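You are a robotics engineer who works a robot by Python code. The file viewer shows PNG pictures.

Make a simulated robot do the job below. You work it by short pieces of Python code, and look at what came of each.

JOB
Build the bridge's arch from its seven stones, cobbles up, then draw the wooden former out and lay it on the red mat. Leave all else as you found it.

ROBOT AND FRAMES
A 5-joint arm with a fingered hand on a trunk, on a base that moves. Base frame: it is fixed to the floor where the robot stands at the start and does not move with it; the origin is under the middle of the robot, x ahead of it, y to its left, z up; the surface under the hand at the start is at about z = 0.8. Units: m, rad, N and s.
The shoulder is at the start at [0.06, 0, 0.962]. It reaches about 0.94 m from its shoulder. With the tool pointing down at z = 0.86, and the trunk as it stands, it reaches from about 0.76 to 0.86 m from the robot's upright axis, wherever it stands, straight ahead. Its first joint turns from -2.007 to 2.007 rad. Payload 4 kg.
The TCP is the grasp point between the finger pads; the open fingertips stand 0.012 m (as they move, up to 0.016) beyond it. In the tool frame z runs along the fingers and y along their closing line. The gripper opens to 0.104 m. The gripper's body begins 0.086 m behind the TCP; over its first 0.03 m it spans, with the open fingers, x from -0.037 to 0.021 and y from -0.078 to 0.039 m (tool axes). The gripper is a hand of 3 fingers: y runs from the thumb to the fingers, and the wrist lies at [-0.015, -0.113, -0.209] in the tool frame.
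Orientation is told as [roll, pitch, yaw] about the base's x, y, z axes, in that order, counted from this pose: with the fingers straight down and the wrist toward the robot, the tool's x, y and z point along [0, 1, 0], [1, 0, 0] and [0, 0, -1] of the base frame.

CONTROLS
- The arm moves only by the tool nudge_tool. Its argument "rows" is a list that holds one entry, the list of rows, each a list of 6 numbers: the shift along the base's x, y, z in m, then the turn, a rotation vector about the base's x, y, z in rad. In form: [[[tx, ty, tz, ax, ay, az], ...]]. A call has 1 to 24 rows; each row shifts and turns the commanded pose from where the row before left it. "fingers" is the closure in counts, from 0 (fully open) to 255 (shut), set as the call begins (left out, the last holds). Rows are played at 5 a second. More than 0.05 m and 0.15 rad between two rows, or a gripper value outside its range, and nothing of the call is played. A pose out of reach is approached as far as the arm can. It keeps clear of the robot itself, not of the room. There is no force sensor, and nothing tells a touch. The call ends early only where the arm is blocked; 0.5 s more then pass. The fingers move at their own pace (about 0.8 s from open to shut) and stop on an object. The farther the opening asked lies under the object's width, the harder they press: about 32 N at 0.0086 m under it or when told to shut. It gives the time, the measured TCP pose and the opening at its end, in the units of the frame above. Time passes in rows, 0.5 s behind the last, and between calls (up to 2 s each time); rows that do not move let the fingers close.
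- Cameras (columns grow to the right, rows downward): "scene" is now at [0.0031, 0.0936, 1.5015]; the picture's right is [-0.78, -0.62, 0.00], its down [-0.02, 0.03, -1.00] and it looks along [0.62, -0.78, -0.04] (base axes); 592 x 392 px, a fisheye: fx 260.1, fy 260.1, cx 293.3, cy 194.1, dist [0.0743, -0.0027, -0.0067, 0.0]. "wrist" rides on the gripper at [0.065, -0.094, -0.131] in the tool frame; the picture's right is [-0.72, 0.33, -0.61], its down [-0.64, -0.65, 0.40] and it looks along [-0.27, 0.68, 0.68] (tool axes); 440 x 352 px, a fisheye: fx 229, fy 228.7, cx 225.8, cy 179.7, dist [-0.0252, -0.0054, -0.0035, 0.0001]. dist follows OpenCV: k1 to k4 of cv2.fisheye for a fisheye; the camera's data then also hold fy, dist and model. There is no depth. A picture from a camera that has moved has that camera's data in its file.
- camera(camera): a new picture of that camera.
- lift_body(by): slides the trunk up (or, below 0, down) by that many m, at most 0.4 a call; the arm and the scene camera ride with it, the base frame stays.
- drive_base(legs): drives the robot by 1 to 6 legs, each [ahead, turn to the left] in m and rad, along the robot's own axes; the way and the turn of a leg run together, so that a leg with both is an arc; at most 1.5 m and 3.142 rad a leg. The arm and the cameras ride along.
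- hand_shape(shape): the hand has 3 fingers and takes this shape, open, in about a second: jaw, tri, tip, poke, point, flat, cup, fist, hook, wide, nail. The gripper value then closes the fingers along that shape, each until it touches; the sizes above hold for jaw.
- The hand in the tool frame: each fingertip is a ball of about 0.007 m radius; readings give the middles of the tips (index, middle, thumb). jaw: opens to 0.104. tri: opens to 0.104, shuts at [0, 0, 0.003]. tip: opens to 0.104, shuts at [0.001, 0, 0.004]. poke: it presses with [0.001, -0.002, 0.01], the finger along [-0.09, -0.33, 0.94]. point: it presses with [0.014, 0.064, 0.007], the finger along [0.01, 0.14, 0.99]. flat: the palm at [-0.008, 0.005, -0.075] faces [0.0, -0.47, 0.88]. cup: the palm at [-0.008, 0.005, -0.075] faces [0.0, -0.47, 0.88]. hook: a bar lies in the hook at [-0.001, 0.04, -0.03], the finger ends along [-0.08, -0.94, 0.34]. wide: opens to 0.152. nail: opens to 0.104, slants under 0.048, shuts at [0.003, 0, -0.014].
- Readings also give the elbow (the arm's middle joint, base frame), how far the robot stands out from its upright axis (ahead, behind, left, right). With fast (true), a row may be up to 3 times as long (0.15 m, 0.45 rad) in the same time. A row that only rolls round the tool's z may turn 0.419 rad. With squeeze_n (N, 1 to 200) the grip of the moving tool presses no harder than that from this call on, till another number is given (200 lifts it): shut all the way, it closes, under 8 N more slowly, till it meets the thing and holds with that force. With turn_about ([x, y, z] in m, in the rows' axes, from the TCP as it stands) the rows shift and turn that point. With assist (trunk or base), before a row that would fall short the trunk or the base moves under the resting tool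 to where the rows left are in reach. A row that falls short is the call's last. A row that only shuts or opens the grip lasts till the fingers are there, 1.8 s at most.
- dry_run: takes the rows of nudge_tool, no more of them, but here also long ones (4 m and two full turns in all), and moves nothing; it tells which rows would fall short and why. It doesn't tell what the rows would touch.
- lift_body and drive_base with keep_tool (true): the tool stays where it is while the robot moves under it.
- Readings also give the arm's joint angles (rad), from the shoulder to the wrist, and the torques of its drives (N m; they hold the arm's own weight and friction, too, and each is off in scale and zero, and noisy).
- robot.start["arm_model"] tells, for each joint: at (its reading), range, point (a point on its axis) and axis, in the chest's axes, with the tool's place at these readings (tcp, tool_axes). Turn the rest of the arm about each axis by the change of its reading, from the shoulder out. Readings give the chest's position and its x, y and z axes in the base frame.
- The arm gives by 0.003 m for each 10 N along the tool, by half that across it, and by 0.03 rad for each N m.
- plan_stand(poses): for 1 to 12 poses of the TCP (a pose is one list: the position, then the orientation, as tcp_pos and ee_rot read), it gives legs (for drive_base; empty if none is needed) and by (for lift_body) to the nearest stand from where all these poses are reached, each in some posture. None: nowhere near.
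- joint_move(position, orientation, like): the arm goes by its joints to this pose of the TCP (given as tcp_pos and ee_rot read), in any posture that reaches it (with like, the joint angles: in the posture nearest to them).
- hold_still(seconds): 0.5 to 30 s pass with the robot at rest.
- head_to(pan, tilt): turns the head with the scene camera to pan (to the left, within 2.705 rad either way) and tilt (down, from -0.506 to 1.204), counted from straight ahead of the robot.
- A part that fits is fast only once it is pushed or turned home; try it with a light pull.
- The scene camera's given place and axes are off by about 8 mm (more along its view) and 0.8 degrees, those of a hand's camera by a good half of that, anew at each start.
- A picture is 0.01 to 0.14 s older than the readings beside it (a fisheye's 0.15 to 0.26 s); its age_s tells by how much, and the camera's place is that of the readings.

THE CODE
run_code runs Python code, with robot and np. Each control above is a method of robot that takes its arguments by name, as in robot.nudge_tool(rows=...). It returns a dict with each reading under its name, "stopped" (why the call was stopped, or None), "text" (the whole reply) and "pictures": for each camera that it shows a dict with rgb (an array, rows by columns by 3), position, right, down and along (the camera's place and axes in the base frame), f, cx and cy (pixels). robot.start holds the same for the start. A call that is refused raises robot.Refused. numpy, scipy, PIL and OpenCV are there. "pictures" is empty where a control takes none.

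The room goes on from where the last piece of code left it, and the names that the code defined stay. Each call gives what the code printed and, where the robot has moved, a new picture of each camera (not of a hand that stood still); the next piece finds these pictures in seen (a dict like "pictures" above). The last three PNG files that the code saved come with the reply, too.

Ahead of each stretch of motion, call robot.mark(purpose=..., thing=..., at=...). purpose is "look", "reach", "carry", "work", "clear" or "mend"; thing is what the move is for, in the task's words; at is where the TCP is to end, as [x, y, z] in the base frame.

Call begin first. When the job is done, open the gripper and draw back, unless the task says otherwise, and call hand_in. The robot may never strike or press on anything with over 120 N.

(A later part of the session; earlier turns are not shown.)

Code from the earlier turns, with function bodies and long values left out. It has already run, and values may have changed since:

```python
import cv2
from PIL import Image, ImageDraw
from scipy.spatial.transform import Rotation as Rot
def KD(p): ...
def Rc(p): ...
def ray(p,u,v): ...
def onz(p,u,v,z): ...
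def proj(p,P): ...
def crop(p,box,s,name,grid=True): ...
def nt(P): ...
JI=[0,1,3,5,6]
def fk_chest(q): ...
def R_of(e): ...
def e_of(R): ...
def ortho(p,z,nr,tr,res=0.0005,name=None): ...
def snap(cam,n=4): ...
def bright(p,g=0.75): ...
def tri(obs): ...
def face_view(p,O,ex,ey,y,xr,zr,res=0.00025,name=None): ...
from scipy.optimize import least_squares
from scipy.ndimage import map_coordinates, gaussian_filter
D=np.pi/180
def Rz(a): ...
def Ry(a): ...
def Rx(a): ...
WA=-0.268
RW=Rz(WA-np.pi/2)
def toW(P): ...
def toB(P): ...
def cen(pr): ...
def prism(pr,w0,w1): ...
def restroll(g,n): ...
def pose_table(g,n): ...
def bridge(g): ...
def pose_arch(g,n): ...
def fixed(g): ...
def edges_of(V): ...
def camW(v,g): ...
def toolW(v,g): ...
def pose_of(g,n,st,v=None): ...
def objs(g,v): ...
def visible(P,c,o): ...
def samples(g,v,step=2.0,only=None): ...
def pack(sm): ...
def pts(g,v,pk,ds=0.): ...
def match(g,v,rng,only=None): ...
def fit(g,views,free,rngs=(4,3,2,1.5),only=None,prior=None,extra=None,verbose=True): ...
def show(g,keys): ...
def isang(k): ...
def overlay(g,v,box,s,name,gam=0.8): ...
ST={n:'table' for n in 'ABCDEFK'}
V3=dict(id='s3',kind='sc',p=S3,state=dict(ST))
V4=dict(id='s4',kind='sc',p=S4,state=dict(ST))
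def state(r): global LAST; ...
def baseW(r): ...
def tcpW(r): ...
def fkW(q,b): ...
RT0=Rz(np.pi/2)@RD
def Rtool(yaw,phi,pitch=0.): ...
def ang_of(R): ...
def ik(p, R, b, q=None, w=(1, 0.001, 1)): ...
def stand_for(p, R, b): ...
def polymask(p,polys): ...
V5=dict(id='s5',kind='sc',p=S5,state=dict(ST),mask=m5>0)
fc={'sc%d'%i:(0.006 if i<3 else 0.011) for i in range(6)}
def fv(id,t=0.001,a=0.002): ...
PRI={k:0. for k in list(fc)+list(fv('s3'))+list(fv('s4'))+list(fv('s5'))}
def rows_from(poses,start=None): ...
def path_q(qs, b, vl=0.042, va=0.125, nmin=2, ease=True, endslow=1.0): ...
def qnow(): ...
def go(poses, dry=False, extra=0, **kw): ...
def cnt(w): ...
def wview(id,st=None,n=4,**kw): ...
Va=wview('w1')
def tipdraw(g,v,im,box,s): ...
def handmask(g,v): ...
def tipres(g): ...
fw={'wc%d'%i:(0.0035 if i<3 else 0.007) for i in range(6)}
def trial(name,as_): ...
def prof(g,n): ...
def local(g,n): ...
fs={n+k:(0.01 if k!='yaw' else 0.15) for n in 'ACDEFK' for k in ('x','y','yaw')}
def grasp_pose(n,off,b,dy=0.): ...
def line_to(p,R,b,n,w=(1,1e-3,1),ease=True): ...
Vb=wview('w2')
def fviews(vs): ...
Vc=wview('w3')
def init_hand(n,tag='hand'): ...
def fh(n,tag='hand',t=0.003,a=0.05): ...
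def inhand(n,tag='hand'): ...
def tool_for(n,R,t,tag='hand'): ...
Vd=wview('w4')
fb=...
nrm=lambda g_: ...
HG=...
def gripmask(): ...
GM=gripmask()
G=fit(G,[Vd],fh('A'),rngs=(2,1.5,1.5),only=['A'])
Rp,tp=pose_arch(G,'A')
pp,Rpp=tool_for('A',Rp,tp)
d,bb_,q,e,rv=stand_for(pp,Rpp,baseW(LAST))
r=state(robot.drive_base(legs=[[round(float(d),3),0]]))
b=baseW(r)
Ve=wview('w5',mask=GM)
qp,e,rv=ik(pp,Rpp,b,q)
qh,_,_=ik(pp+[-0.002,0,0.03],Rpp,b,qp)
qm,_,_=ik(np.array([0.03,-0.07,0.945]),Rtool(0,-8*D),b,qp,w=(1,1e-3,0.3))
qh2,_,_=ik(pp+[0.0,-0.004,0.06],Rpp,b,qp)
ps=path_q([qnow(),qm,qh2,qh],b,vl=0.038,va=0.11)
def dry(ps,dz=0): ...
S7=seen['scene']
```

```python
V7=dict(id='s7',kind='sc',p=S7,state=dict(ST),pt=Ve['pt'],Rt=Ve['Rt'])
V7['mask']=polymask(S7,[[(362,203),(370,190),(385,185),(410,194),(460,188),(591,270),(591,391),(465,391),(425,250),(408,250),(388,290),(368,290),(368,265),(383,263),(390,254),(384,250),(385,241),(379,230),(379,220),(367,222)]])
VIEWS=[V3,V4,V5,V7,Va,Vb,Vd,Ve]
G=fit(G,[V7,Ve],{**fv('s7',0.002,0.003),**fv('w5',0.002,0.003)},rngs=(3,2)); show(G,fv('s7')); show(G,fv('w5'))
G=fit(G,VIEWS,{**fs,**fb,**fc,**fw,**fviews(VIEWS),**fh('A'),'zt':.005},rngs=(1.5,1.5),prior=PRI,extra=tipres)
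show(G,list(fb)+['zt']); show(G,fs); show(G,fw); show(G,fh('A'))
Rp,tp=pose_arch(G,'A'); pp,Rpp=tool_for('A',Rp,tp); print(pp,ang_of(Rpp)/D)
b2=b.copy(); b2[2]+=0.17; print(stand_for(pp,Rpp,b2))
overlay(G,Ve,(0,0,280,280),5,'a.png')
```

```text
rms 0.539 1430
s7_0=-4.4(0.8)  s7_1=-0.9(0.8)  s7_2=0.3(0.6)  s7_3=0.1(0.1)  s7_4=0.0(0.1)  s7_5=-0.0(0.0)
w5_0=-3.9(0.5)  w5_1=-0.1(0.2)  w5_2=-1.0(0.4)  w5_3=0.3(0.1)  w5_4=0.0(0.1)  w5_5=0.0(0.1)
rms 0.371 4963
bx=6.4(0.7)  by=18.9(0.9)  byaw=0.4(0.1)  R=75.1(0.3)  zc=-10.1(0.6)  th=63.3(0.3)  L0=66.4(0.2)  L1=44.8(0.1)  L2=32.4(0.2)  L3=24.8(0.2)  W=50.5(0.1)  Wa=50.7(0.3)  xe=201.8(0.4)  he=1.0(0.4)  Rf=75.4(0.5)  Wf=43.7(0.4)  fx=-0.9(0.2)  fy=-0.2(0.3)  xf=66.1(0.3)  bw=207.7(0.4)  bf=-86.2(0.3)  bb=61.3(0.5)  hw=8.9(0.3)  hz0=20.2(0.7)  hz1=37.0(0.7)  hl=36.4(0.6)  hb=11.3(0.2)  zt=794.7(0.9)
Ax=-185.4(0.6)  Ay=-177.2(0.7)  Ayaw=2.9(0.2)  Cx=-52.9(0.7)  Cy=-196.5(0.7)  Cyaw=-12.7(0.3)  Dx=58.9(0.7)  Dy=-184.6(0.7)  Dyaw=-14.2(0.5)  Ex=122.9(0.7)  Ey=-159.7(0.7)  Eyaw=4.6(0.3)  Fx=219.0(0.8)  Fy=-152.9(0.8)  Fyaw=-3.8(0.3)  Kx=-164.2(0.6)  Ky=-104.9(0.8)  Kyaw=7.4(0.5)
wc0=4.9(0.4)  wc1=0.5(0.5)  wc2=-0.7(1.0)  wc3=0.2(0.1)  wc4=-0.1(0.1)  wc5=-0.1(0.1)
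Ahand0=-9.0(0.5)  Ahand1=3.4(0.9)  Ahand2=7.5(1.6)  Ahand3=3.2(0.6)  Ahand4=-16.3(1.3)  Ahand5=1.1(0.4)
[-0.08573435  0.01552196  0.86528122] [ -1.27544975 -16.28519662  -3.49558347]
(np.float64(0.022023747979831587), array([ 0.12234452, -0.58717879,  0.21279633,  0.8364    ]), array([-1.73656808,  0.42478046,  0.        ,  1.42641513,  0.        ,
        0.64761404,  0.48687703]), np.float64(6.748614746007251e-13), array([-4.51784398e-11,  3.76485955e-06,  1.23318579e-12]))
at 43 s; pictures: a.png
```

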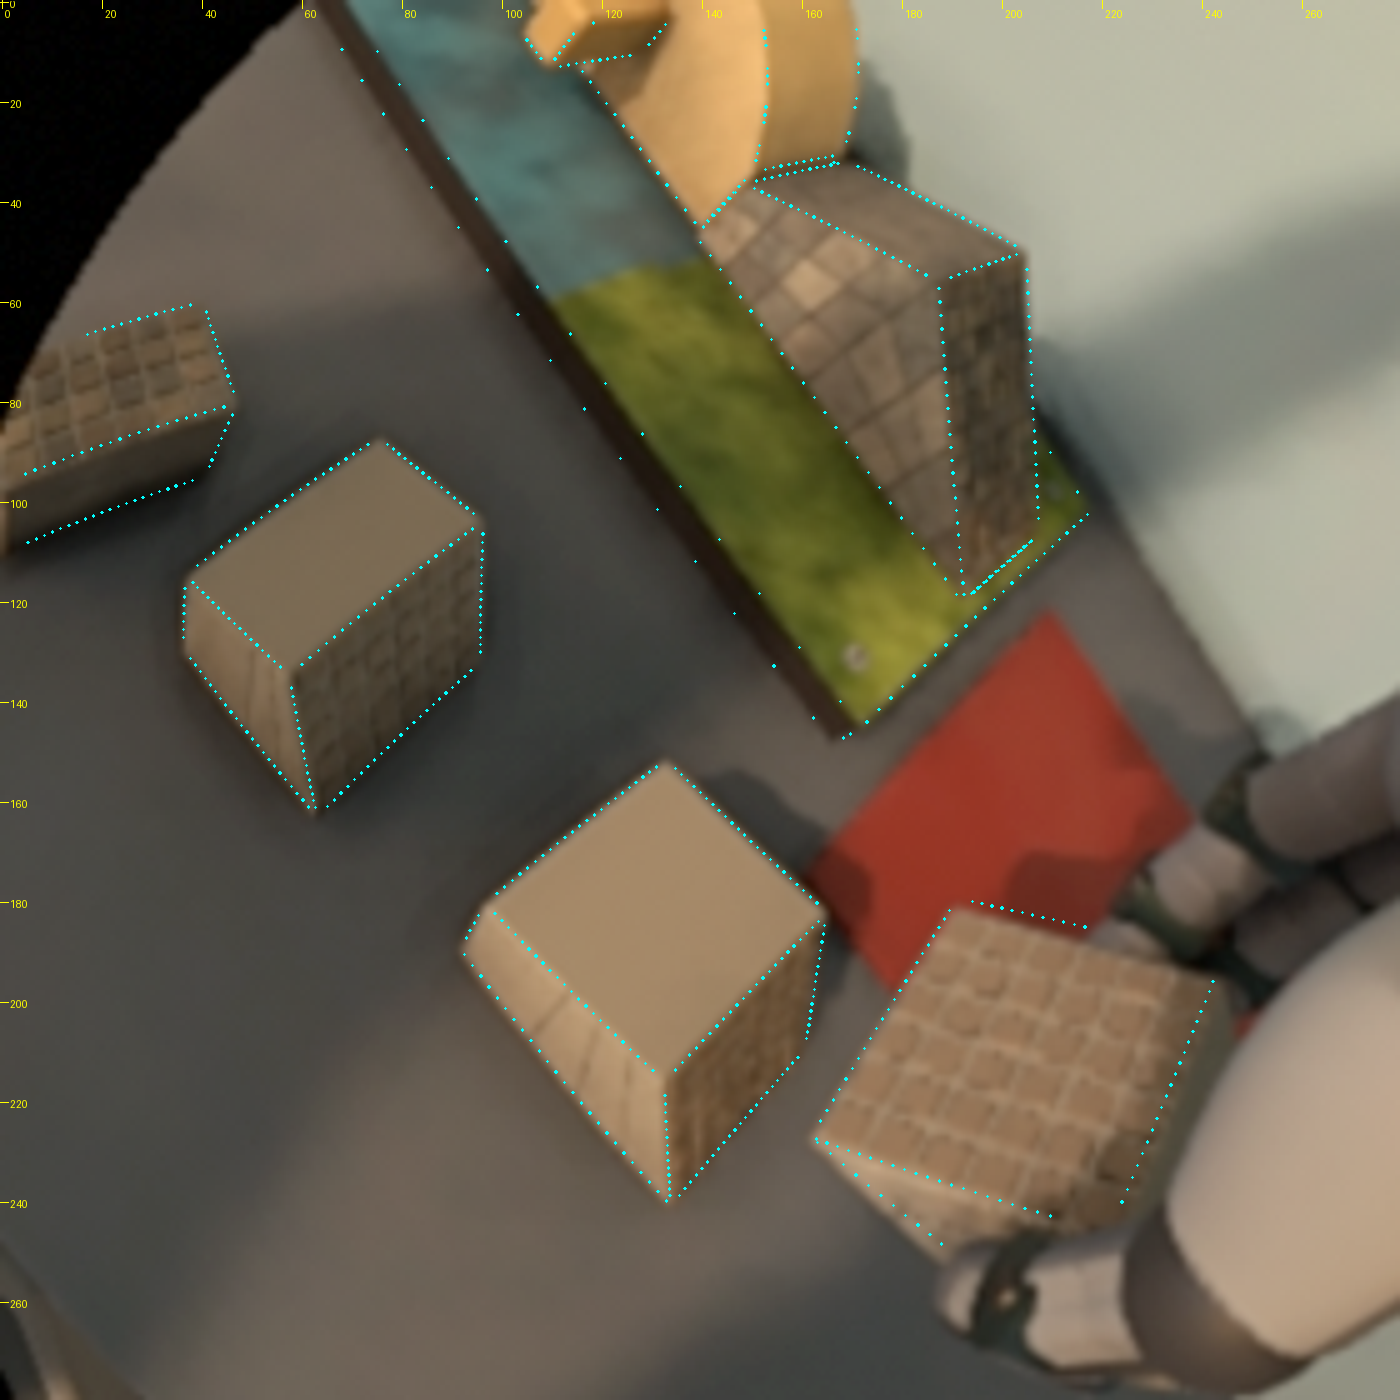

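```python
SC={0:np.array([-0.025,-0.599,0]),1:np.array([-0.359,-0.611,0]),2:np.array([0.101,-0.592,0])}; CUR=2
def stf(g,k):
    R=Rz(g.get('T%dyaw'%k,0.)); return R,SC[k]-R@SC[k]+np.array([g.get('T%dx'%k,0.),g.get('T%dy'%k,0.),0])
def fT(k,t=0.006,a=0.008): return {'T%dx'%k:t,'T%dy'%k:t,'T%dyaw'%k:a}
def camW(v,g):
    p=v['p']; k=v['kind']
    if 'R0' not in v:
        U,_,Vt=np.linalg.svd(RW.T@Rc(p)); v['R0']=U@Vt; v['t0']=toW(p['position'])
    R,t=v['R0'],v['t0']
    c=np.array([g.get(k+str(i),0.) for i in range(6)]); d=np.array([g.get(v['id']+'_'+str(i),0.) for i in range(6)])
    t=t+R@c[:3]+d[:3]; R=Rot.from_rotvec(d[3:]).as_matrix()@R@Rot.from_rotvec(c[3:]).as_matrix()
    Rs,ts=stf(g,v.get('stand',1))
    q=dict(p); q['position']=Rs@t+ts; q['right'],q['down'],q['along']=(Rs@R).T
    return q
def toolW(v,g):
    d=np.array([g.get(v['id']+'_'+str(i),0.) for i in range(6)])*(v['kind']=='wc'); Rd=Rot.from_rotvec(d[3:]).as_matrix()
    c=toW(v['p']['position']); Rs,ts=stf(g,v.get('stand',1))
    return Rs@Rd@v['Rt'], Rs@(c+d[:3]+Rd@(v['pt']-c))+ts
def tcp_raw(r): return toW(r['tcp_pos']), RW.T@R_of(r['ee_rot'])
def base_raw(r):
    b=r['robot x, y, heading']; c=toW(r['chest position']); return np.array([c[0],c[1],b[2]-(WA-np.pi/2),c[2]])
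def tcpW(r):
    p,R=tcp_raw(r); Rs,ts=stf(G,CUR); return Rs@p+ts,Rs@R
def baseW(r):
    b=base_raw(r); Rs,ts=stf(G,CUR); c=Rs@np.array([b[0],b[1],0])+ts; return np.array([c[0],c[1],b[2]+G.get('T%dyaw'%CUR,0.),b[3]])
def rows_from(poses,start=None):
    p0,R0=start or tcpW(LAST); rows=[]; M=RW@stf(G,CUR)[0].T
    for p,R in poses:
        rows.append(np.r_[M@(p-p0),M@Rot.from_matrix(R@R0.T).as_rotvec()].round(5).tolist()); p0,R0=p,R
    return rows
def atB(p):
    Rs,ts=stf(G,CUR); return toB(Rs.T@(p-ts)).round(4).tolist()
NV=[10]
def wview(mask=None,n=4):
    NV[0]+=1; p=snap('wrist',n); pt,Rt=tcp_raw(LAST)
    v=dict(id='w%d'%NV[0],kind='wc',p=p,state=dict(ST),pt=pt,Rt=Rt,tips=np.array(LAST['fingertips']),open=LAST['opening'],stand=CUR)
    v['mask']=GM if mask=='grip' else handmask(G,v)
    return v
def armmask(v):
    # rough capsules round the arm, for the head camera
    cam=camW(v,G); Rt,pt=toolW(v,G); m=np.zeros((392,592),np.uint8); Rs,ts=stf(G,CUR)
    el=Rs@toW(LAST['elbow'])+ts; wr=pt+Rt@[-0.015,-0.113,-0.209]; b=baseW(LAST); sh=np.array([b[0]+0.06*np.cos(b[2]),b[1]+0.06*np.sin(b[2]),b[3]])
    T=lambda x: pt+Rt@np.array(x); tp=v['tips']
    caps=[(sh,el,0.08),(el,wr,0.075),(wr,T([-0.01,-0.05,-0.125]),0.052),(T([-0.005,-0.03,-0.11]),T([-0.003,0.02,-0.075]),0.034),(T([-0.005,-0.04,-0.13]),T([0.068,-0.098,-0.137]),0.017),
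          (T([0.0,-0.04,-0.09]),T([0,-0.04,-0.045]),0.019),(T([0,-0.04,-0.045]),T(tp[2]),0.011),(T([0.008,0.03,-0.06]),T(tp[0]),0.011),(T([-0.012,0.03,-0.06]),T(tp[1]),0.011)]
    for a_,c_,r_ in caps:
        for s_ in np.linspace(0,1,25):
            P=a_+(c_-a_)*s_; dd=np.linalg.norm(P-cam['position']); u=proj(cam,P)
            if np.abs(u).max()<3000: cv2.circle(m,(int(u[0]),int(u[1])),int(275*np.arcsin(min(r_/dd,0.95)))+1,1,-1)
    return m>0
def sview(n=4):
    NV[0]+=1; p=snap('scene',n); pt,Rt=tcp_raw(LAST)
    v=dict(id='s%d'%NV[0],kind='sc',p=p,state=dict(ST),pt=pt,Rt=Rt,tips=np.array(LAST['fingertips']),stand=CUR)
    v['mask']=armmask(v); return v
def drive(legs):
    global CUR
    Rs,ts=stf(G,CUR); r=state(robot.drive_base(legs=[[round(float(x),4) for x in l] for l in legs])); b=base_raw(r); k=CUR+1
    SC[k]=np.array([b[0],b[1],0]); dd=Rs@SC[k]+ts-SC[k]
    G.update({'T%dx'%k:dd[0],'T%dy'%k:dd[1],'T%dyaw'%k:G.get('T%dyaw'%CUR,0.)}); PRI.update({x:G[x] for x in fT(k)}); CUR=k
    print('stand',k,baseW(r).round(4),r['stopped'],'open',r['opening']); return r
def newhand(n,old,new):
    for i in range(6): G[n+new+'%d'%i]=G[n+old+'%d'%i]
    ST[n]=new
for v in (V3,V4): v['stand']=0
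for v in (V7,Ve): v['stand']=2
newhand('A','hand','handb'); V7['state']['A']='handb'; Ve['state']['A']='handb'
PRI.update({k:0. for k in list(fT(0))+list(fT(2))})
G=fit(G,VIEWS,{**fs,**fb,**fc,**fw,**fviews(VIEWS),**fh('A'),**fh('A','handb',0.002,0.03),**fT(0),**fT(2),'zt':.005},rngs=(2,1.5,1.5),prior=PRI,extra=tipres)
show(G,list(fb)+['zt']); show(G,fs); show(G,fw); show(G,fc); show(G,fh('A')); show(G,fh('A','handb')); show(G,{**fT(0),**fT(2)})
Rp,tp=pose_arch(G,'A'); pp,Rpp=tool_for('A',Rp,tp,'handb'); print(pp,ang_of(Rpp)/D)
b=baseW(LAST); b2=b.copy(); b2[2]+=0.17; print(stand_for(pp,Rpp,b2))
overlay(G,Ve,(140,150,280,290),8,'a.png')
```

```text
rms 0.371 5021
bx=5.2(1.6)  by=17.6(1.6)  byaw=0.3(0.2)  R=74.9(0.5)  zc=-9.6(0.6)  th=63.5(0.2)  L0=66.0(0.4)  L1=44.5(0.2)  L2=32.1(0.2)  L3=24.8(0.2)  W=50.2(0.3)  Wa=50.5(0.3)  xe=200.9(1.0)  he=0.8(0.4)  Rf=74.7(0.6)  Wf=43.5(0.4)  fx=-0.8(0.2)  fy=-0.3(0.3)  xf=65.8(0.4)  bw=206.7(1.0)  bf=-85.8(0.5)  bb=61.0(0.5)  hw=8.8(0.3)  hz0=20.3(0.7)  hz1=36.8(0.7)  hl=36.3(0.7)  hb=11.2(0.2)  zt=795.3(1.1)
Ax=-185.7(0.7)  Ay=-177.6(0.8)  Ayaw=2.9(0.3)  Cx=-53.8(1.2)  Cy=-196.8(0.9)  Cyaw=-12.7(0.4)  Dx=57.8(1.6)  Dy=-185.0(1.3)  Dyaw=-13.9(0.5)  Ex=120.6(1.9)  Ey=-160.4(1.5)  Eyaw=4.5(0.4)  Fx=216.3(2.3)  Fy=-153.7(1.8)  Fyaw=-3.9(0.3)  Kx=-164.5(0.8)  Ky=-105.6(1.0)  Kyaw=7.4(0.5)
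wc0=5.1(0.4)  wc1=0.4(0.7)  wc2=-0.5(0.9)  wc3=0.1(0.2)  wc4=-0.2(0.1)  wc5=-0.1(0.1)
sc0=6.3(1.5)  sc1=1.8(1.4)  sc2=1.5(2.0)  sc3=-0.4(0.1)  sc4=-0.1(0.2)  sc5=-0.6(0.2)
Ahand0=-8.6(0.6)  Ahand1=3.7(0.8)  Ahand2=7.9(1.8)  Ahand3=3.9(0.6)  Ahand4=-15.3(1.7)  Ahand5=1.9(0.5)
Ahandb0=-9.2(0.5)  Ahandb1=2.7(0.7)  Ahandb2=9.1(1.0)  Ahandb3=0.2(0.6)  Ahandb4=-15.3(1.0)  Ahandb5=0.7(0.4)
T0x=0.9(2.1)  T0y=-0.2(1.7)  T0yaw=-0.1(0.1)  T2x=-4.7(2.4)  T2y=-0.1(1.8)  T2yaw=-0.2(0.1)
[-0.08679854  0.01453225  0.86717498] [ -0.443241   -15.30648308  -0.25074941]
(np.float64(-0.006395410968347073), array([ 0.08983807, -0.59322164,  0.20998272,  0.8364    ]), array([-1.69300717,  0.3807948 ,  0.        ,  1.49905324,  0.        ,
        0.5743261 ,  0.42910296]), np.float64(1.1620993038902297e-12), array([-5.06800990e-11, -6.90632510e-06,  8.25237064e-12]))
at 43 s; pictures: a.png
```

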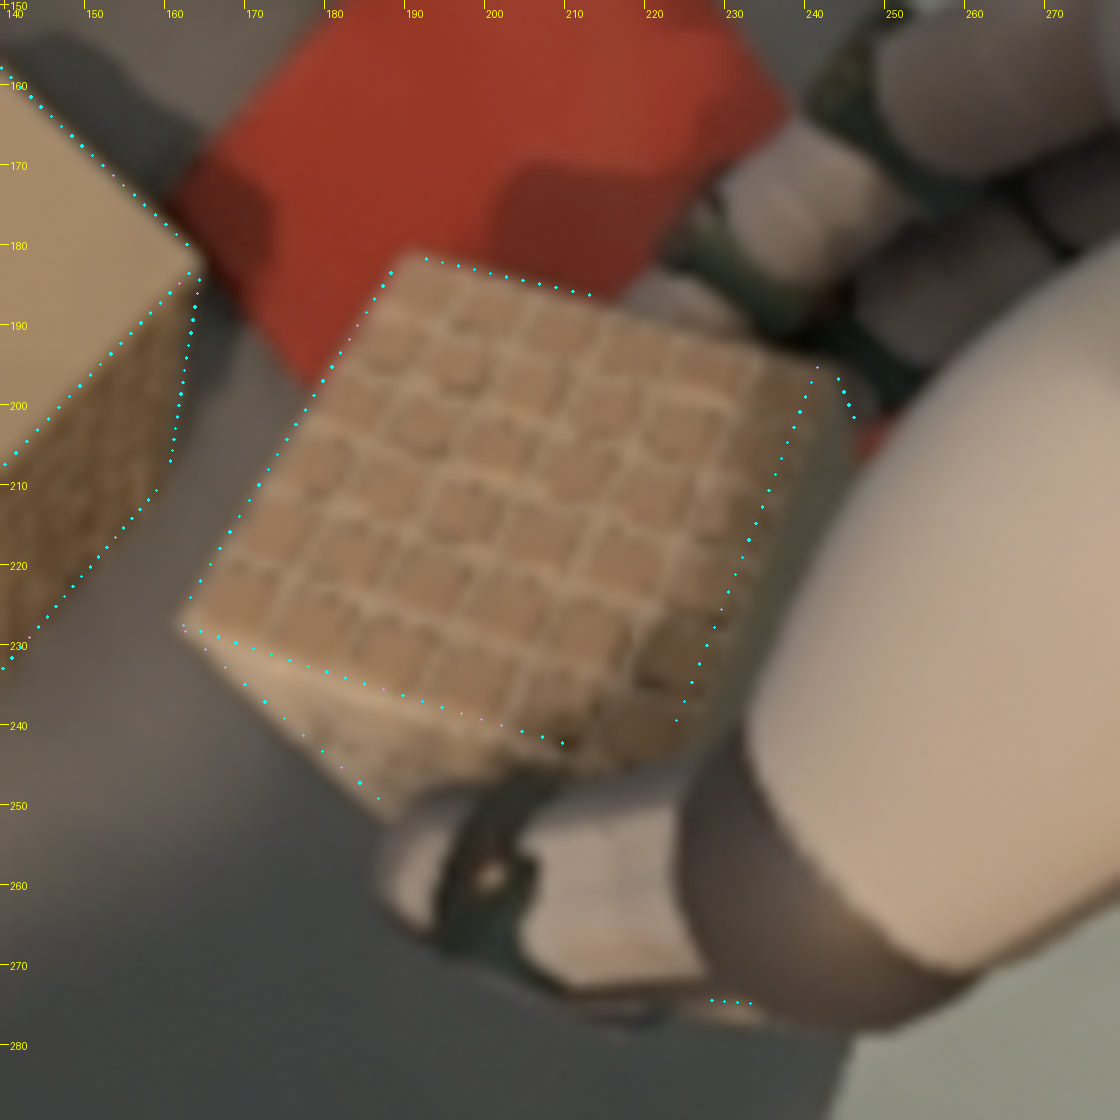

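```python
def hp(rgb,s=2.5):
    g_=np.log(rgb.astype(float).mean(2)+8); h=gaussian_filter(g_,0.6)-gaussian_filter(g_,s); return (h/np.sqrt(gaussian_filter(h*h,4)+1e-4)).astype(np.float32)
def texmatch(g,n,vr,v,face=(2,3),rng=3,thr=0.55,half=0.006):
    # patches of one side face, from reference view vr, found again in v
    Vl=local(g,n); i,j=face; a_,c_=Vl[i].copy(),Vl[j].copy(); a_[1]=c_[1]=0; L=np.linalg.norm(c_-a_); e1=(c_-a_)/L; e2=np.array([0,1.,0]); W_=g['W']
    Rr,tr=pose_of(g,n,vr['state'][n],vr); Rv,tv_=pose_of(g,n,v['state'][n],v); cr,cv=camW(vr,g),camW(v,g)
    for x in (vr,v):
        if 'hp' not in x: x['hp']=hp(x['p']['rgb'])
    out=[]; k=np.linspace(-half,half,15); KX,KY=np.meshgrid(k,k); sh=np.arange(-rng,rng+.01,0.25)
    for u in np.linspace(half+0.0015,L-half-0.0015,max(2,int(L/0.007)-1)):
        for w in np.linspace(-W_/2+half+0.0015,W_/2-half-0.0015,6):
            c=a_+u*e1+w*e2; P=c+KX.reshape(-1,1)*e1+KY.reshape(-1,1)*e2
            ur=proj(cr,P@Rr.T+tr); uv=proj(cv,P@Rv.T+tv_); ok=True
            for x,uu in ((vr,ur),(v,uv)):
                ui=uu.round().astype(int); H_,W2=x['hp'].shape
                if ui.min()<4 or ui[:,0].max()>W2-5 or ui[:,1].max()>H_-5 or (x.get('mask') is not None and x['mask'][ui[:,1],ui[:,0]].any()): ok=False
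            if not ok: continue
            T=map_coordinates(vr['hp'],[ur[:,1],ur[:,0]],order=1); T=(T-T.mean())/(T.std()+1e-9)
            SX,SY=np.meshgrid(sh,sh); I=map_coordinates(v['hp'],[uv[None,:,1]+SY.reshape(-1,1),uv[None,:,0]+SX.reshape(-1,1)],order=1)
            cc=((I-I.mean(1,keepdims=True))/(I.std(1,keepdims=True)+1e-9))@T/len(T); m=cc.argmax()
            if cc[m]>thr and max(abs(SX.flat[m]),abs(SY.flat[m]))<rng: out.append((c,proj(cr,Rr@c+tr),proj(cv,Rv@c+tv_)+[SX.flat[m],SY.flat[m]],cc[m]))
    return out
def texres(n,v,M,sig=0.45):
    C=np.array([m[0] for m in M]); U=np.array([m[2] for m in M])
    def f(g):
        R,t=pose_of(g,n,v['state'][n],v); e=(proj(camW(v,g),C@R.T+t)-U).ravel(); return np.sign(e)*0.8*np.sqrt(np.log1p((e/0.8)**2))/sig
    return f
def fit_simple(g,free,fs_,prior=None):
    g=dict(g); names=list(free); sg=np.array([free[k] for k in names]); x0=np.array([(prior or {}).get(k,g[k]) for k in names])
    sol=least_squares(lambda x: np.concatenate([f({**g,**dict(zip(names,x0+x*sg))}) for f in fs_]+[x]),np.zeros(len(names)))
    g.update(zip(names,x0+sol.x*sg)); g['_sd']=dict(zip(names,np.sqrt(np.diag(np.linalg.inv(sol.jac.T@sol.jac)))*sg)); print('rms %.2f'%np.sqrt(np.mean(sol.fun**2)),len(sol.fun)); return g
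Vc['mask']=GM
for v,tag in ((Vc,'hand'),(Vd,'hand'),(Ve,'handb')):
    for vr in (Vb,Va):
        M=texmatch(G,'A',vr,v); print(v['id'],vr['id'],len(M),np.mean([m[3] for m in M]).round(2),end=' ')
        g=fit_simple(G,fh('A',tag),[texres('A',v,M)]); show(g,fh('A',tag))
```

```text
w3 w2 3 0.58 rms 0.54 12
Ahand0=-10.3(1.3)  Ahand1=3.5(1.6)  Ahand2=10.0(2.0)  Ahand3=4.6(2.7)  Ahand4=-14.1(2.5)  Ahand5=-0.2(1.6)
w3 w1 1 0.63 rms 0.14 8
Ahand0=-9.7(0.8)  Ahand1=3.4(2.0)  Ahand2=7.8(2.6)  Ahand3=3.9(2.9)  Ahand4=-15.2(2.8)  Ahand5=2.1(2.6)
w4 w2 5 0.61 rms 0.92 16
Ahand0=-9.8(0.9)  Ahand1=5.4(1.4)  Ahand2=11.5(1.6)  Ahand3=1.9(2.5)  Ahand4=-14.5(2.3)  Ahand5=0.2(1.3)
w4 w1 3 0.57 rms 0.61 12
Ahand0=-8.8(0.6)  Ahand1=2.6(1.4)  Ahand2=8.8(1.8)  Ahand3=1.7(1.7)  Ahand4=-15.2(1.5)  Ahand5=-2.2(1.2)
w5 w2 9 0.66 rms 0.53 24
Ahandb0=-9.8(0.5)  Ahandb1=2.8(1.3)  Ahandb2=10.2(1.7)  Ahandb3=-0.9(1.2)  Ahandb4=-13.2(1.5)  Ahandb5=0.6(0.6)
w5 w1 4 0.7 rms 0.77 14
Ahandb0=-9.8(0.6)  Ahandb1=2.7(1.6)  Ahandb2=10.9(2.2)  Ahandb3=0.2(2.0)  Ahandb4=-15.6(2.4)  Ahandb5=-2.1(1.1)
at 43 s; pictures: none, as the robot has not moved
```

```python
vc=dict(Vc,state={**Vc['state'],'A':'table'})
g=fit(G,[vc],{'Ax':.003,'Ay':.003,'Ayaw':.03,**fv('w3',0.0007,0.002)},rngs=(3,2,1.5)); show(g,['Ax','Ay','Ayaw']); show(g,fv('w3'))
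R,t=pose_table(g,'A'); Rt,pt=toolW(vc,g); print((Rt.T@(t-pt)*1000).round(1),(Rot.from_matrix((Rt@RT0.T).T@R).as_rotvec()/D).round(1))
big=Image.new('RGB',(1800,1080)); box=(155,170,255,290)
big.paste(overlay(g,vc,box,9,'a.png',0.6),(0,0)); big.paste(overlay(G,Vd,box,9,'a.png',0.6),(900,0)); big.save('a.png')
```

```text
rms 0.419 427
Ax=-185.8(0.3)  Ay=-175.9(0.4)  Ayaw=5.5(0.5)
w3_0=-1.6(0.3)  w3_1=0.1(0.3)  w3_2=-0.1(0.3)  w3_3=0.0(0.1)  w3_4=0.0(0.0)  w3_5=-0.0(0.1)
[-10.5   3.   11.1] [  0.7 -13.4   2.3]
at 43 s; pictures: a.png
```

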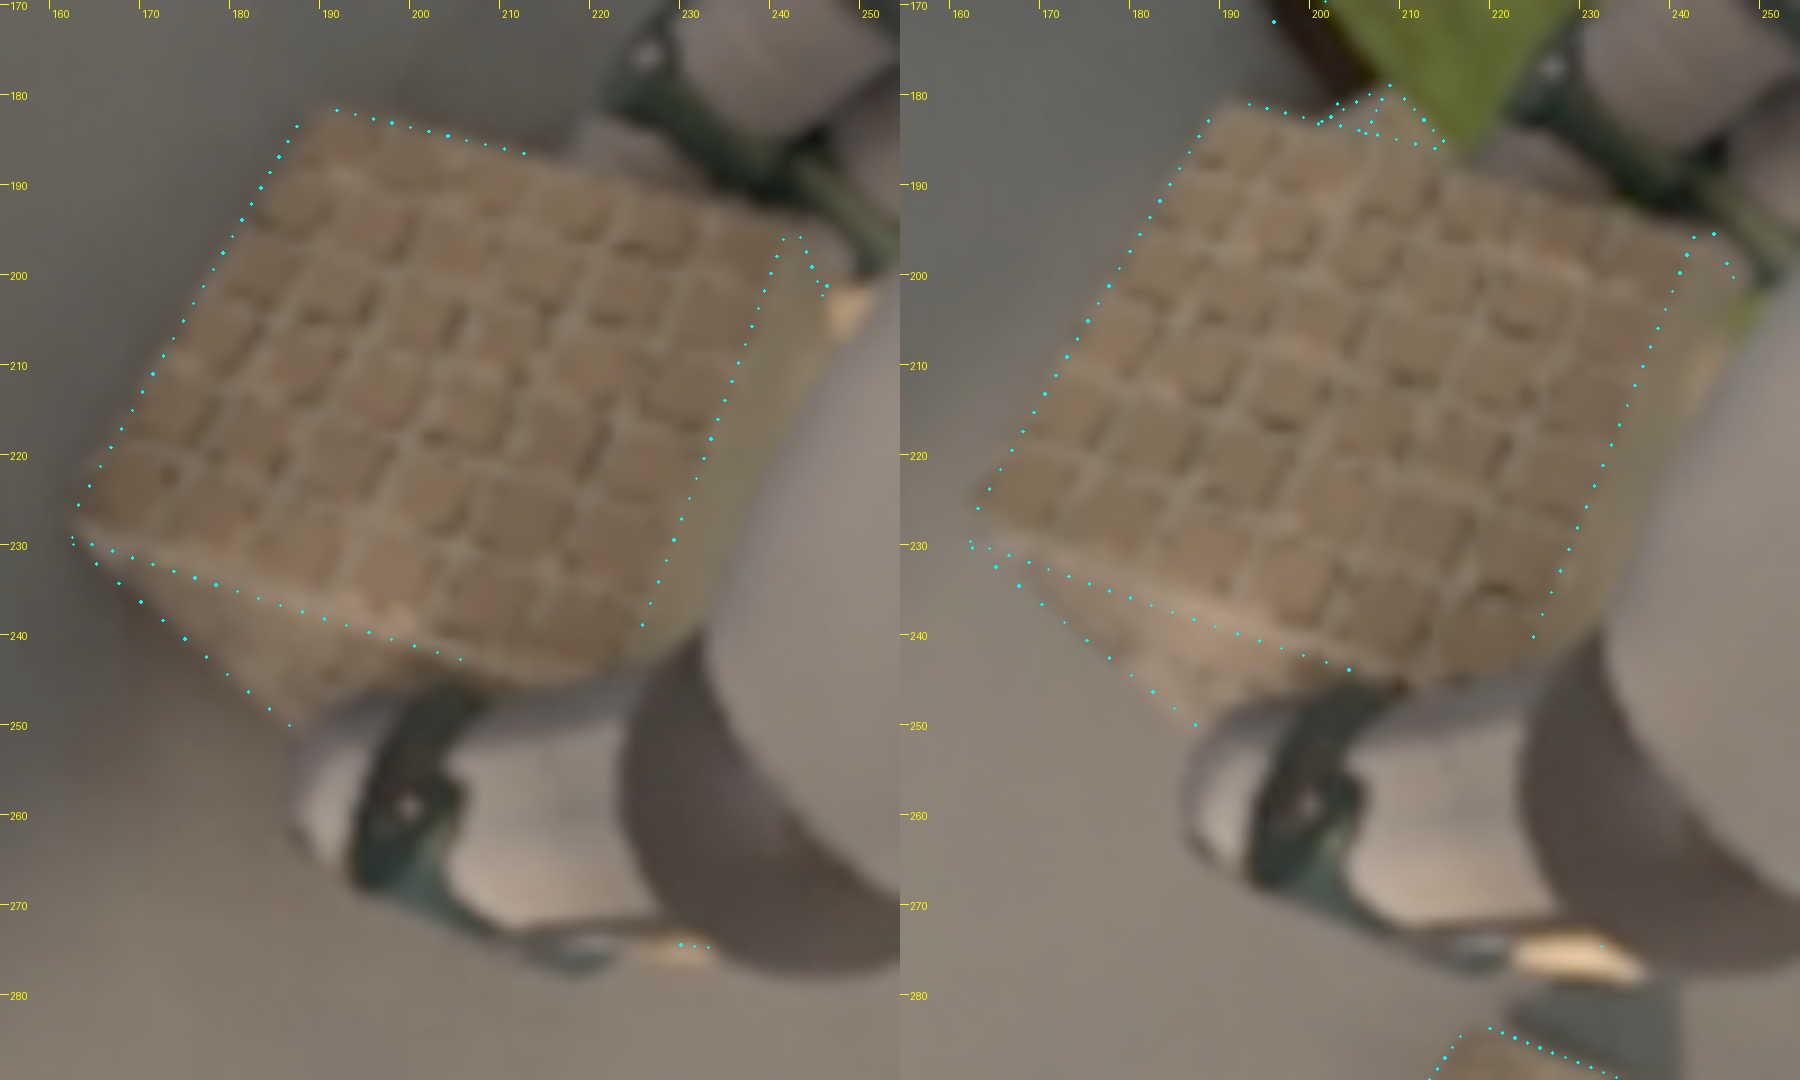

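```python
for v in (V7,Ve): v['state']['A']='hand'
ST['A']='hand'; Vc['stand']=1
def gripres(n,v0=None,tag='hand'):
    def f(g):
        out=[(g[n+tag+'1']-0.0003)/0.0006]
        if v0 is not None:
            R,t=pose_of(g,n,tag,v0); z=np.sort((local(g,n)@R.T+t)[:,2])[:4]-g['zt']; out+=list(z/0.0008)
        return np.array(out)
    return f
VIEWS=[V3,V4,V5,V7,Va,Vb,Vc,Vd,Ve]
gA=gripres('A',Vc)
G=fit(G,VIEWS,{**fs,**fb,**fc,**fw,**fviews(VIEWS),**fh('A'),**fT(0),**fT(2),'zt':.005},rngs=(1.5,1.5),prior=PRI,extra=lambda g:np.r_[tipres(g),gA(g)])
show(G,list(fb)+['zt']); show(G,fs); show(G,fw); show(G,fh('A')); show(G,{**fT(0),**fT(2)})
Rp,tp=pose_arch(G,'A'); pp,Rpp=tool_for('A',Rp,tp); print(pp,ang_of(Rpp)/D)
b=baseW(LAST); b2=b.copy(); b2[2]+=0.16; d=stand_for(pp,Rpp,b2)[0]; print(d)
robot.mark(purpose="carry", thing="left springer stone", at=atB(pp))
r=drive([[d if abs(d)>0.008 else 0,0.16]]); b=baseW(r)
qp,e,rv=ik(pp,Rpp,b); print(qp,e,rv/D)
qh,_,_=ik(pp+[-0.002,0,0.03],Rpp,b,qp)
qm,_,_=ik(np.array([0.03,-0.06,0.945]),Rtool(0,-8*D),b,qp,w=(1,1e-3,0.3))
qh2,_,_=ik(pp+[0.0,-0.004,0.06],Rpp,b,qp)
ps=path_q([qnow(),qm,qh2,qh],b,vl=0.036,va=0.11); print(np.array([p for p,_ in ps]).round(3)); print(dry(ps+[fkW(qp,b)]))
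```

```text
rms 0.379 5480
bx=3.7(1.4)  by=15.1(1.4)  byaw=0.3(0.2)  R=74.6(0.4)  zc=-9.7(0.6)  th=63.4(0.2)  L0=65.6(0.3)  L1=44.3(0.2)  L2=31.8(0.2)  L3=24.5(0.2)  W=49.9(0.2)  Wa=50.1(0.3)  xe=199.9(0.9)  he=0.6(0.3)  Rf=74.4(0.5)  Wf=43.3(0.4)  fx=-0.8(0.2)  fy=-0.2(0.3)  xf=65.4(0.3)  bw=205.6(0.9)  bf=-85.4(0.4)  bb=60.7(0.5)  hw=8.8(0.3)  hz0=20.2(0.7)  hz1=36.6(0.7)  hl=36.1(0.6)  hb=11.0(0.2)  zt=797.1(0.9)
Ax=-186.4(0.6)  Ay=-178.9(0.6)  Ayaw=2.8(0.3)  Cx=-55.2(1.0)  Cy=-198.1(0.8)  Cyaw=-12.7(0.3)  Dx=55.8(1.4)  Dy=-186.4(1.1)  Dyaw=-13.9(0.5)  Ex=118.4(1.6)  Ey=-161.9(1.4)  Eyaw=4.5(0.4)  Fx=213.4(2.0)  Fy=-155.4(1.7)  Fyaw=-3.9(0.3)  Kx=-165.2(0.7)  Ky=-107.2(0.8)  Kyaw=7.4(0.5)
wc0=5.1(0.4)  wc1=0.2(0.7)  wc2=-1.5(0.8)  wc3=0.1(0.2)  wc4=-0.1(0.1)  wc5=-0.1(0.1)
Ahand0=-8.6(0.4)  Ahand1=1.2(0.5)  Ahand2=8.6(0.8)  Ahand3=-0.6(0.4)  Ahand4=-13.5(0.5)  Ahand5=0.4(0.3)
T0x=-0.7(2.0)  T0y=-0.4(1.7)  T0yaw=-0.1(0.1)  T2x=-6.8(2.2)  T2y=-0.4(1.8)  T2yaw=-0.2(0.1)
[-0.08765828  0.01345508  0.86759835] [ -0.09245594 -13.49047837   0.59535616]
-0.03216860794672276
stand 3 [ 0.0617 -0.5962  0.2071  0.8372] None open 0.0429
[-1.65635928  0.3597836   0.          1.52926348  0.          0.56141645
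  0.37471532] 8.449837759454024e-14 [-7.14002920e-10 -9.99029148e-04  7.25303482e-10]
[[ 0.14  -0.135  0.9  ]
 [ 0.115 -0.118  0.915]
 [ 0.088 -0.1    0.928]
 [ 0.061 -0.081  0.938]
 [ 0.033 -0.062  0.944]
 [ 0.005 -0.043  0.949]
 [-0.025 -0.025  0.95 ]
 [-0.055 -0.009  0.947]
 [-0.084  0.006  0.935]
 [-0.089  0.013  0.91 ]
 [-0.09   0.013  0.898]]
every row is in reach
at 44 s; pictures: scene, wrist
```

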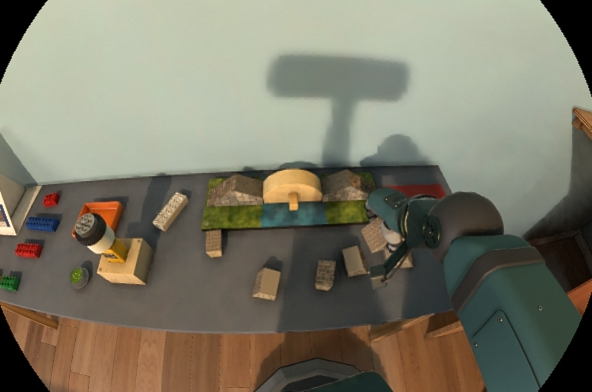

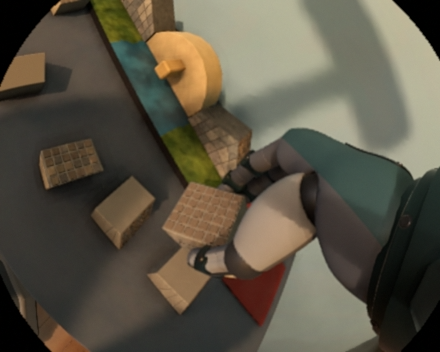

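```python
def locate(vs,extra_free={},rngs=(3,2,1.5),extra=None):
    global G
    G=fit(G,vs,{**fT(CUR),**fviews(vs),**extra_free},rngs=rngs,prior=PRI,extra=extra); show(G,{**fT(CUR),**extra_free})
V8=sview(); Vf=wview('grip'); locate([V8,Vf])
b=baseW(LAST); qp,e,rv=ik(pp,Rpp,b); print(rv/D)
qh,_,_=ik(pp+[-0.002,0,0.026],Rpp,b,qp)
qm,_,_=ik(np.array([0.03,-0.06,0.945]),Rtool(0,-8*D),b,qp,w=(1,1e-3,0.3))
qh2,_,_=ik(pp+[0.0,-0.004,0.06],Rpp,b,qp)
robot.mark(purpose="carry", thing="left springer stone", at=atB(pp))
r=go(path_q([qnow(),qm,qh2,qh],b,vl=0.034,va=0.11))
Vg=wview('grip'); G=fit(G,[Vg],fv(Vg['id'],0.002,0.002),rngs=(3,2,1.5),only=['aL','aR','former','board','handle','K','C']); show(G,fv(Vg['id']))
overlay(G,Vg,(90,110,340,340),6,'a.png')
```

```text
rms 0.435 1432
T3x=-2.4(0.7)  T3y=-0.9(0.5)  T3yaw=0.1(0.1)
[ 1.48346454e-07  3.03323303e-01 -2.15663181e-07]
n=12 max 0.032 0.097 tcp [-90.8  13.3 893. ] ang [ -0.  -13.9   0.6] err [-1.2 -0.1 -0.6] [-0.  -0.1  0.1] open 0.0429 q [-1.665  0.351  1.468  0.63   0.386] chest 0.8372
rms 0.526 548
w13_0=3.5(0.3)  w13_1=3.0(0.3)  w13_2=0.1(0.2)  w13_3=0.1(0.1)  w13_4=0.1(0.1)  w13_5=-0.1(0.0)
at 47 s; pictures: scene, wrist, a.png
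```

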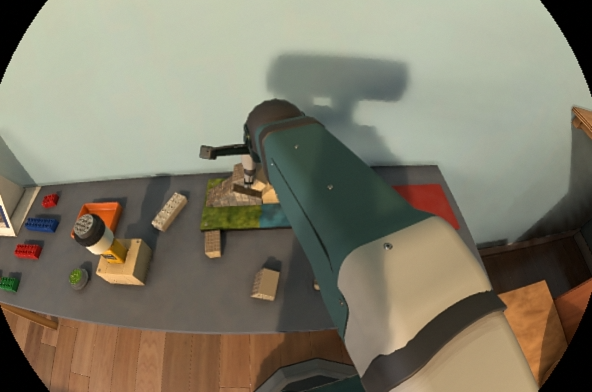

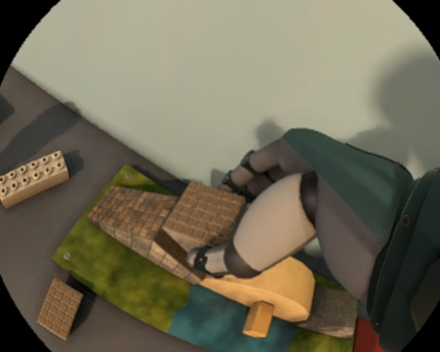

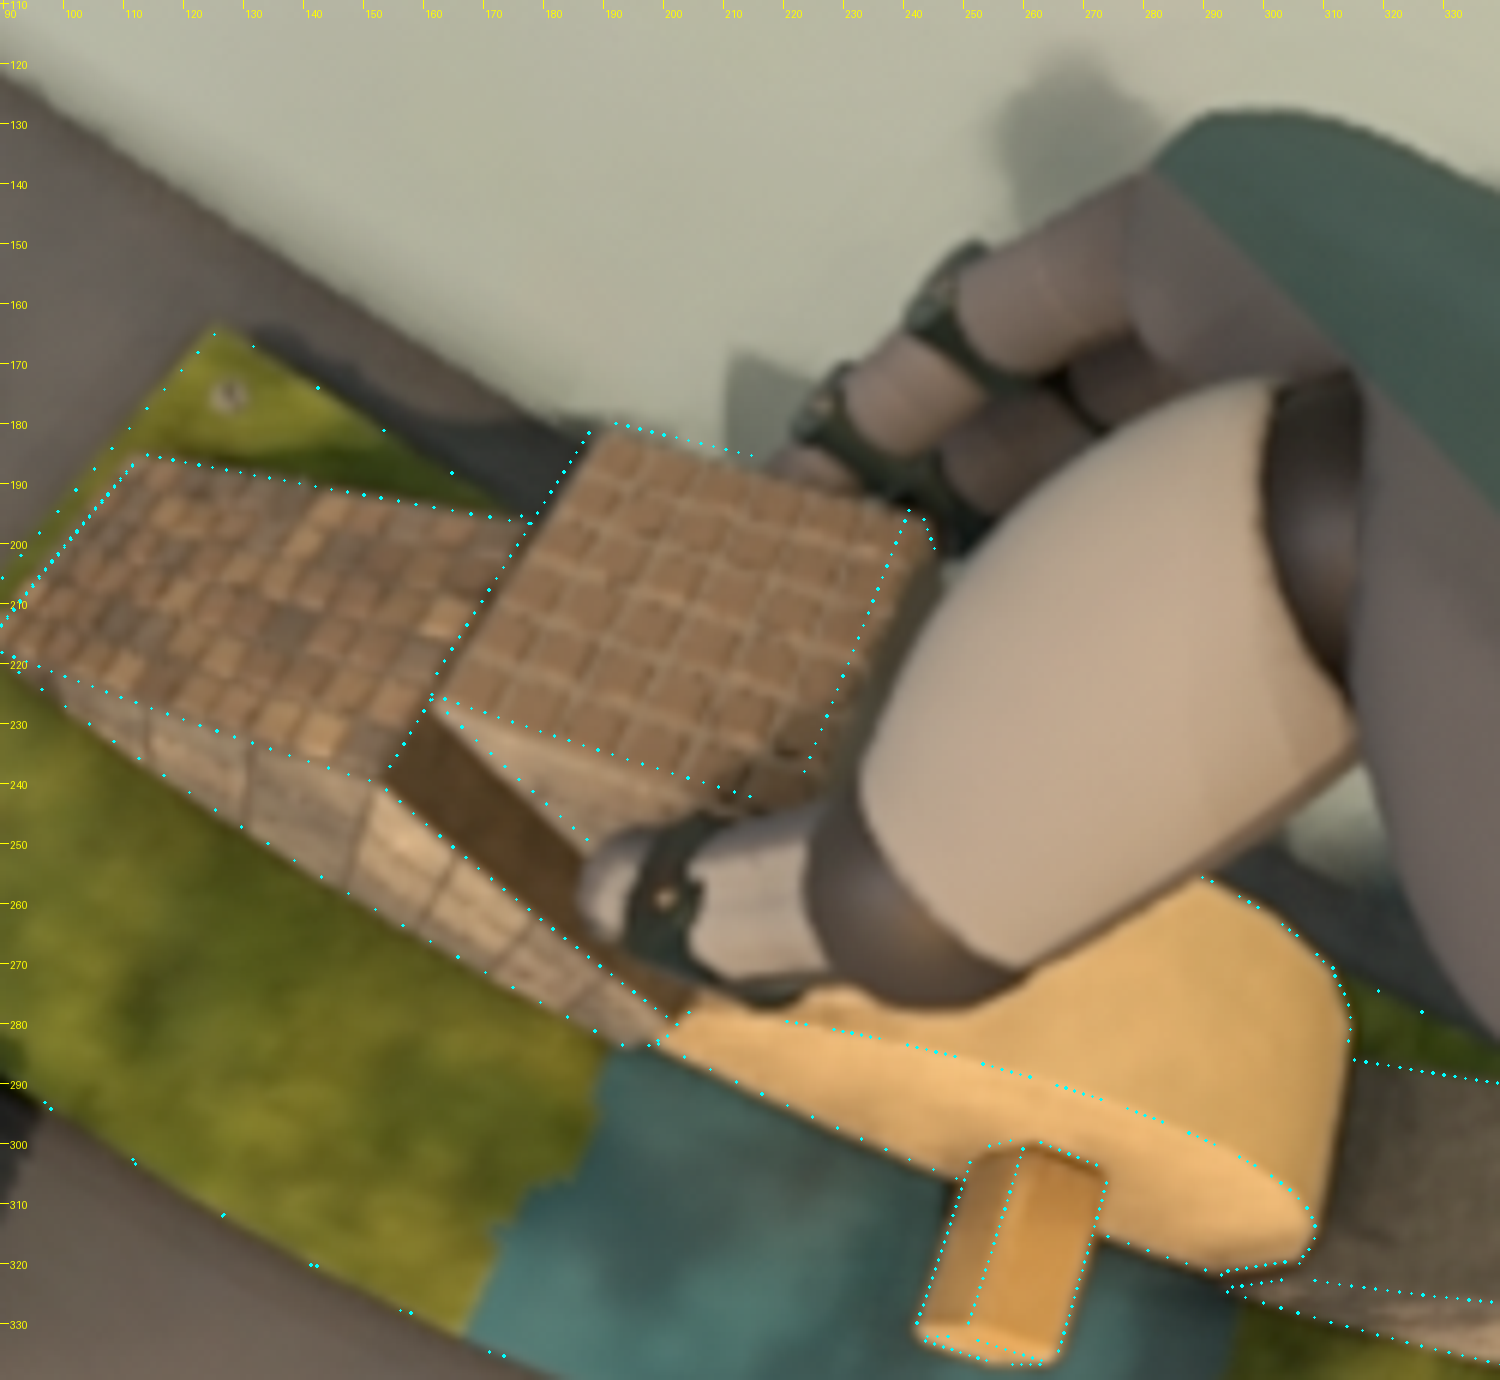

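```python
def fviews(vs): 
    o={}
    for v in vs: o.update(fv(v['id'],0.001,0.002) if v['kind']=='sc' else fv(v['id'],0.001,0.0025))
    PRI.update({k:0. for k in o}); return o
newhand('A','hand','handb'); Vg['state']['A']='handb'; Vf['state']['A']='handb'; V8['state']['A']='handb'
V9=sview()
VIEWS=[V3,V4,V5,V7,V8,V9,Va,Vb,Vc,Vd,Ve,Vf,Vg]
def tie(n,t1,t2,st=0.0008,sa=0.02):
    return lambda g: np.array([(g[n+t1+'%d'%i]-g[n+t2+'%d'%i])/(st if i<3 else sa) for i in range(6)])
tA=tie('A','hand','handb')
import time; t0=time.time()
G=fit(G,VIEWS,{**fs,**fb,**fc,**fw,**fviews(VIEWS),**fh('A'),**fh('A','handb'),**fT(0),**fT(2),**fT(3),'zt':.005},rngs=(2,1.5),prior=PRI,extra=lambda g:np.r_[tipres(g),gA(g),tA(g)])
print(time.time()-t0)
show(G,list(fb)+['zt']); show(G,fs); show(G,fw); show(G,fc); show(G,fh('A')); show(G,fh('A','handb')); show(G,{**fT(0),**fT(2),**fT(3)})
for v in VIEWS: show(G,fv(v['id']))
overlay(G,Vg,(90,150,330,345),6,'a.png'); overlay(G,V9,(190,140,290,240),10,'b.png')
```

```text
rms 0.395 7686
134.38132762908936
bx=2.8(1.1)  by=16.1(1.2)  byaw=0.5(0.2)  R=74.3(0.3)  zc=-9.4(0.4)  th=63.6(0.2)  L0=65.7(0.2)  L1=44.3(0.2)  L2=31.6(0.1)  L3=24.9(0.2)  W=50.1(0.2)  Wa=50.1(0.2)  xe=200.4(0.6)  he=0.7(0.3)  Rf=74.0(0.4)  Wf=43.1(0.3)  fx=-0.7(0.1)  fy=-0.4(0.2)  xf=65.4(0.3)  bw=205.5(0.6)  bf=-85.2(0.3)  bb=60.7(0.4)  hw=9.0(0.1)  hz0=20.0(0.4)  hz1=36.4(0.3)  hl=36.3(0.3)  hb=11.2(0.2)  zt=797.0(0.8)
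Ax=-186.1(0.7)  Ay=-178.8(0.7)  Ayaw=3.1(0.3)  Cx=-54.7(0.9)  Cy=-197.3(0.8)  Cyaw=-12.4(0.3)  Dx=55.8(1.1)  Dy=-185.1(1.0)  Dyaw=-13.3(0.3)  Ex=118.6(1.3)  Ey=-160.3(1.2)  Eyaw=4.9(0.3)  Fx=213.5(1.5)  Fy=-153.3(1.4)  Fyaw=-3.7(0.3)  Kx=-165.1(0.7)  Ky=-106.8(0.8)  Kyaw=7.0(0.3)
wc0=5.0(0.3)  wc1=1.1(0.5)  wc2=-1.6(0.8)  wc3=0.4(0.1)  wc4=-0.1(0.1)  wc5=-0.2(0.1)
sc0=8.4(1.2)  sc1=3.7(1.1)  sc2=1.9(1.5)  sc3=-0.4(0.1)  sc4=-0.3(0.1)  sc5=-0.8(0.1)
Ahand0=-8.6(0.4)  Ahand1=1.2(0.4)  Ahand2=8.5(0.7)  Ahand3=-0.6(0.4)  Ahand4=-13.1(0.5)  Ahand5=0.8(0.3)
Ahandb0=-7.2(0.4)  Ahandb1=-0.1(0.5)  Ahandb2=7.8(0.8)  Ahandb3=0.7(0.4)  Ahandb4=-11.3(0.6)  Ahandb5=1.2(0.3)
T0x=-1.0(1.6)  T0y=1.3(1.4)  T0yaw=-0.1(0.1)  T2x=-6.9(1.7)  T2y=1.8(1.4)  T2yaw=-0.2(0.1)  T3x=-2.7(1.4)  T3y=1.8(1.1)  T3yaw=-0.1(0.1)
s3_0=0.2(0.9)  s3_1=-0.1(0.8)  s3_2=-0.0(0.7)  s3_3=0.0(0.1)  s3_4=0.0(0.1)  s3_5=-0.0(0.1)
s4_0=-0.2(0.9)  s4_1=0.1(0.8)  s4_2=-0.6(0.6)  s4_3=0.0(0.1)  s4_4=0.0(0.1)  s4_5=0.0(0.1)
s5_0=-0.3(0.8)  s5_1=0.4(0.8)  s5_2=1.0(0.8)  s5_3=-0.1(0.1)  s5_4=0.0(0.1)  s5_5=-0.0(0.1)
s7_0=0.1(0.8)  s7_1=-0.1(0.8)  s7_2=-0.1(0.7)  s7_3=0.0(0.1)  s7_4=0.0(0.1)  s7_5=0.0(0.1)
s11_0=-0.2(0.8)  s11_1=-0.4(0.8)  s11_2=-0.2(0.7)  s11_3=-0.0(0.1)  s11_4=-0.0(0.1)  s11_5=0.1(0.1)
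s14_0=0.6(0.8)  s14_1=0.0(0.9)  s14_2=-0.0(0.9)  s14_3=0.0(0.1)  s14_4=-0.1(0.1)  s14_5=-0.0(0.1)
w1_0=1.0(0.5)  w1_1=-0.1(0.6)  w1_2=0.8(0.5)  w1_3=-0.0(0.1)  w1_4=0.0(0.1)  w1_5=0.1(0.1)
w2_0=0.4(0.5)  w2_1=-0.3(0.5)  w2_2=0.2(0.5)  w2_3=-0.0(0.1)  w2_4=0.1(0.1)  w2_5=0.0(0.1)
w3_0=-1.2(0.6)  w3_1=0.1(0.6)  w3_2=0.0(0.5)  w3_3=-0.0(0.1)  w3_4=-0.0(0.1)  w3_5=-0.0(0.1)
w4_0=0.3(0.6)  w4_1=-0.3(0.6)  w4_2=0.6(0.5)  w4_3=-0.0(0.1)  w4_4=0.0(0.1)  w4_5=-0.0(0.1)
w5_0=-0.0(0.5)  w5_1=0.5(0.5)  w5_2=-0.2(0.5)  w5_3=-0.0(0.1)  w5_4=-0.0(0.1)  w5_5=-0.1(0.1)
w12_0=-0.4(0.5)  w12_1=-0.8(0.6)  w12_2=-0.1(0.4)  w12_3=0.2(0.1)  w12_4=-0.1(0.1)  w12_5=0.1(0.1)
w13_0=1.1(0.8)  w13_1=0.9(0.8)  w13_2=-0.6(0.5)  w13_3=0.1(0.1)  w13_4=-0.1(0.1)  w13_5=-0.1(0.1)
at 47 s; pictures: a.png, b.png
```

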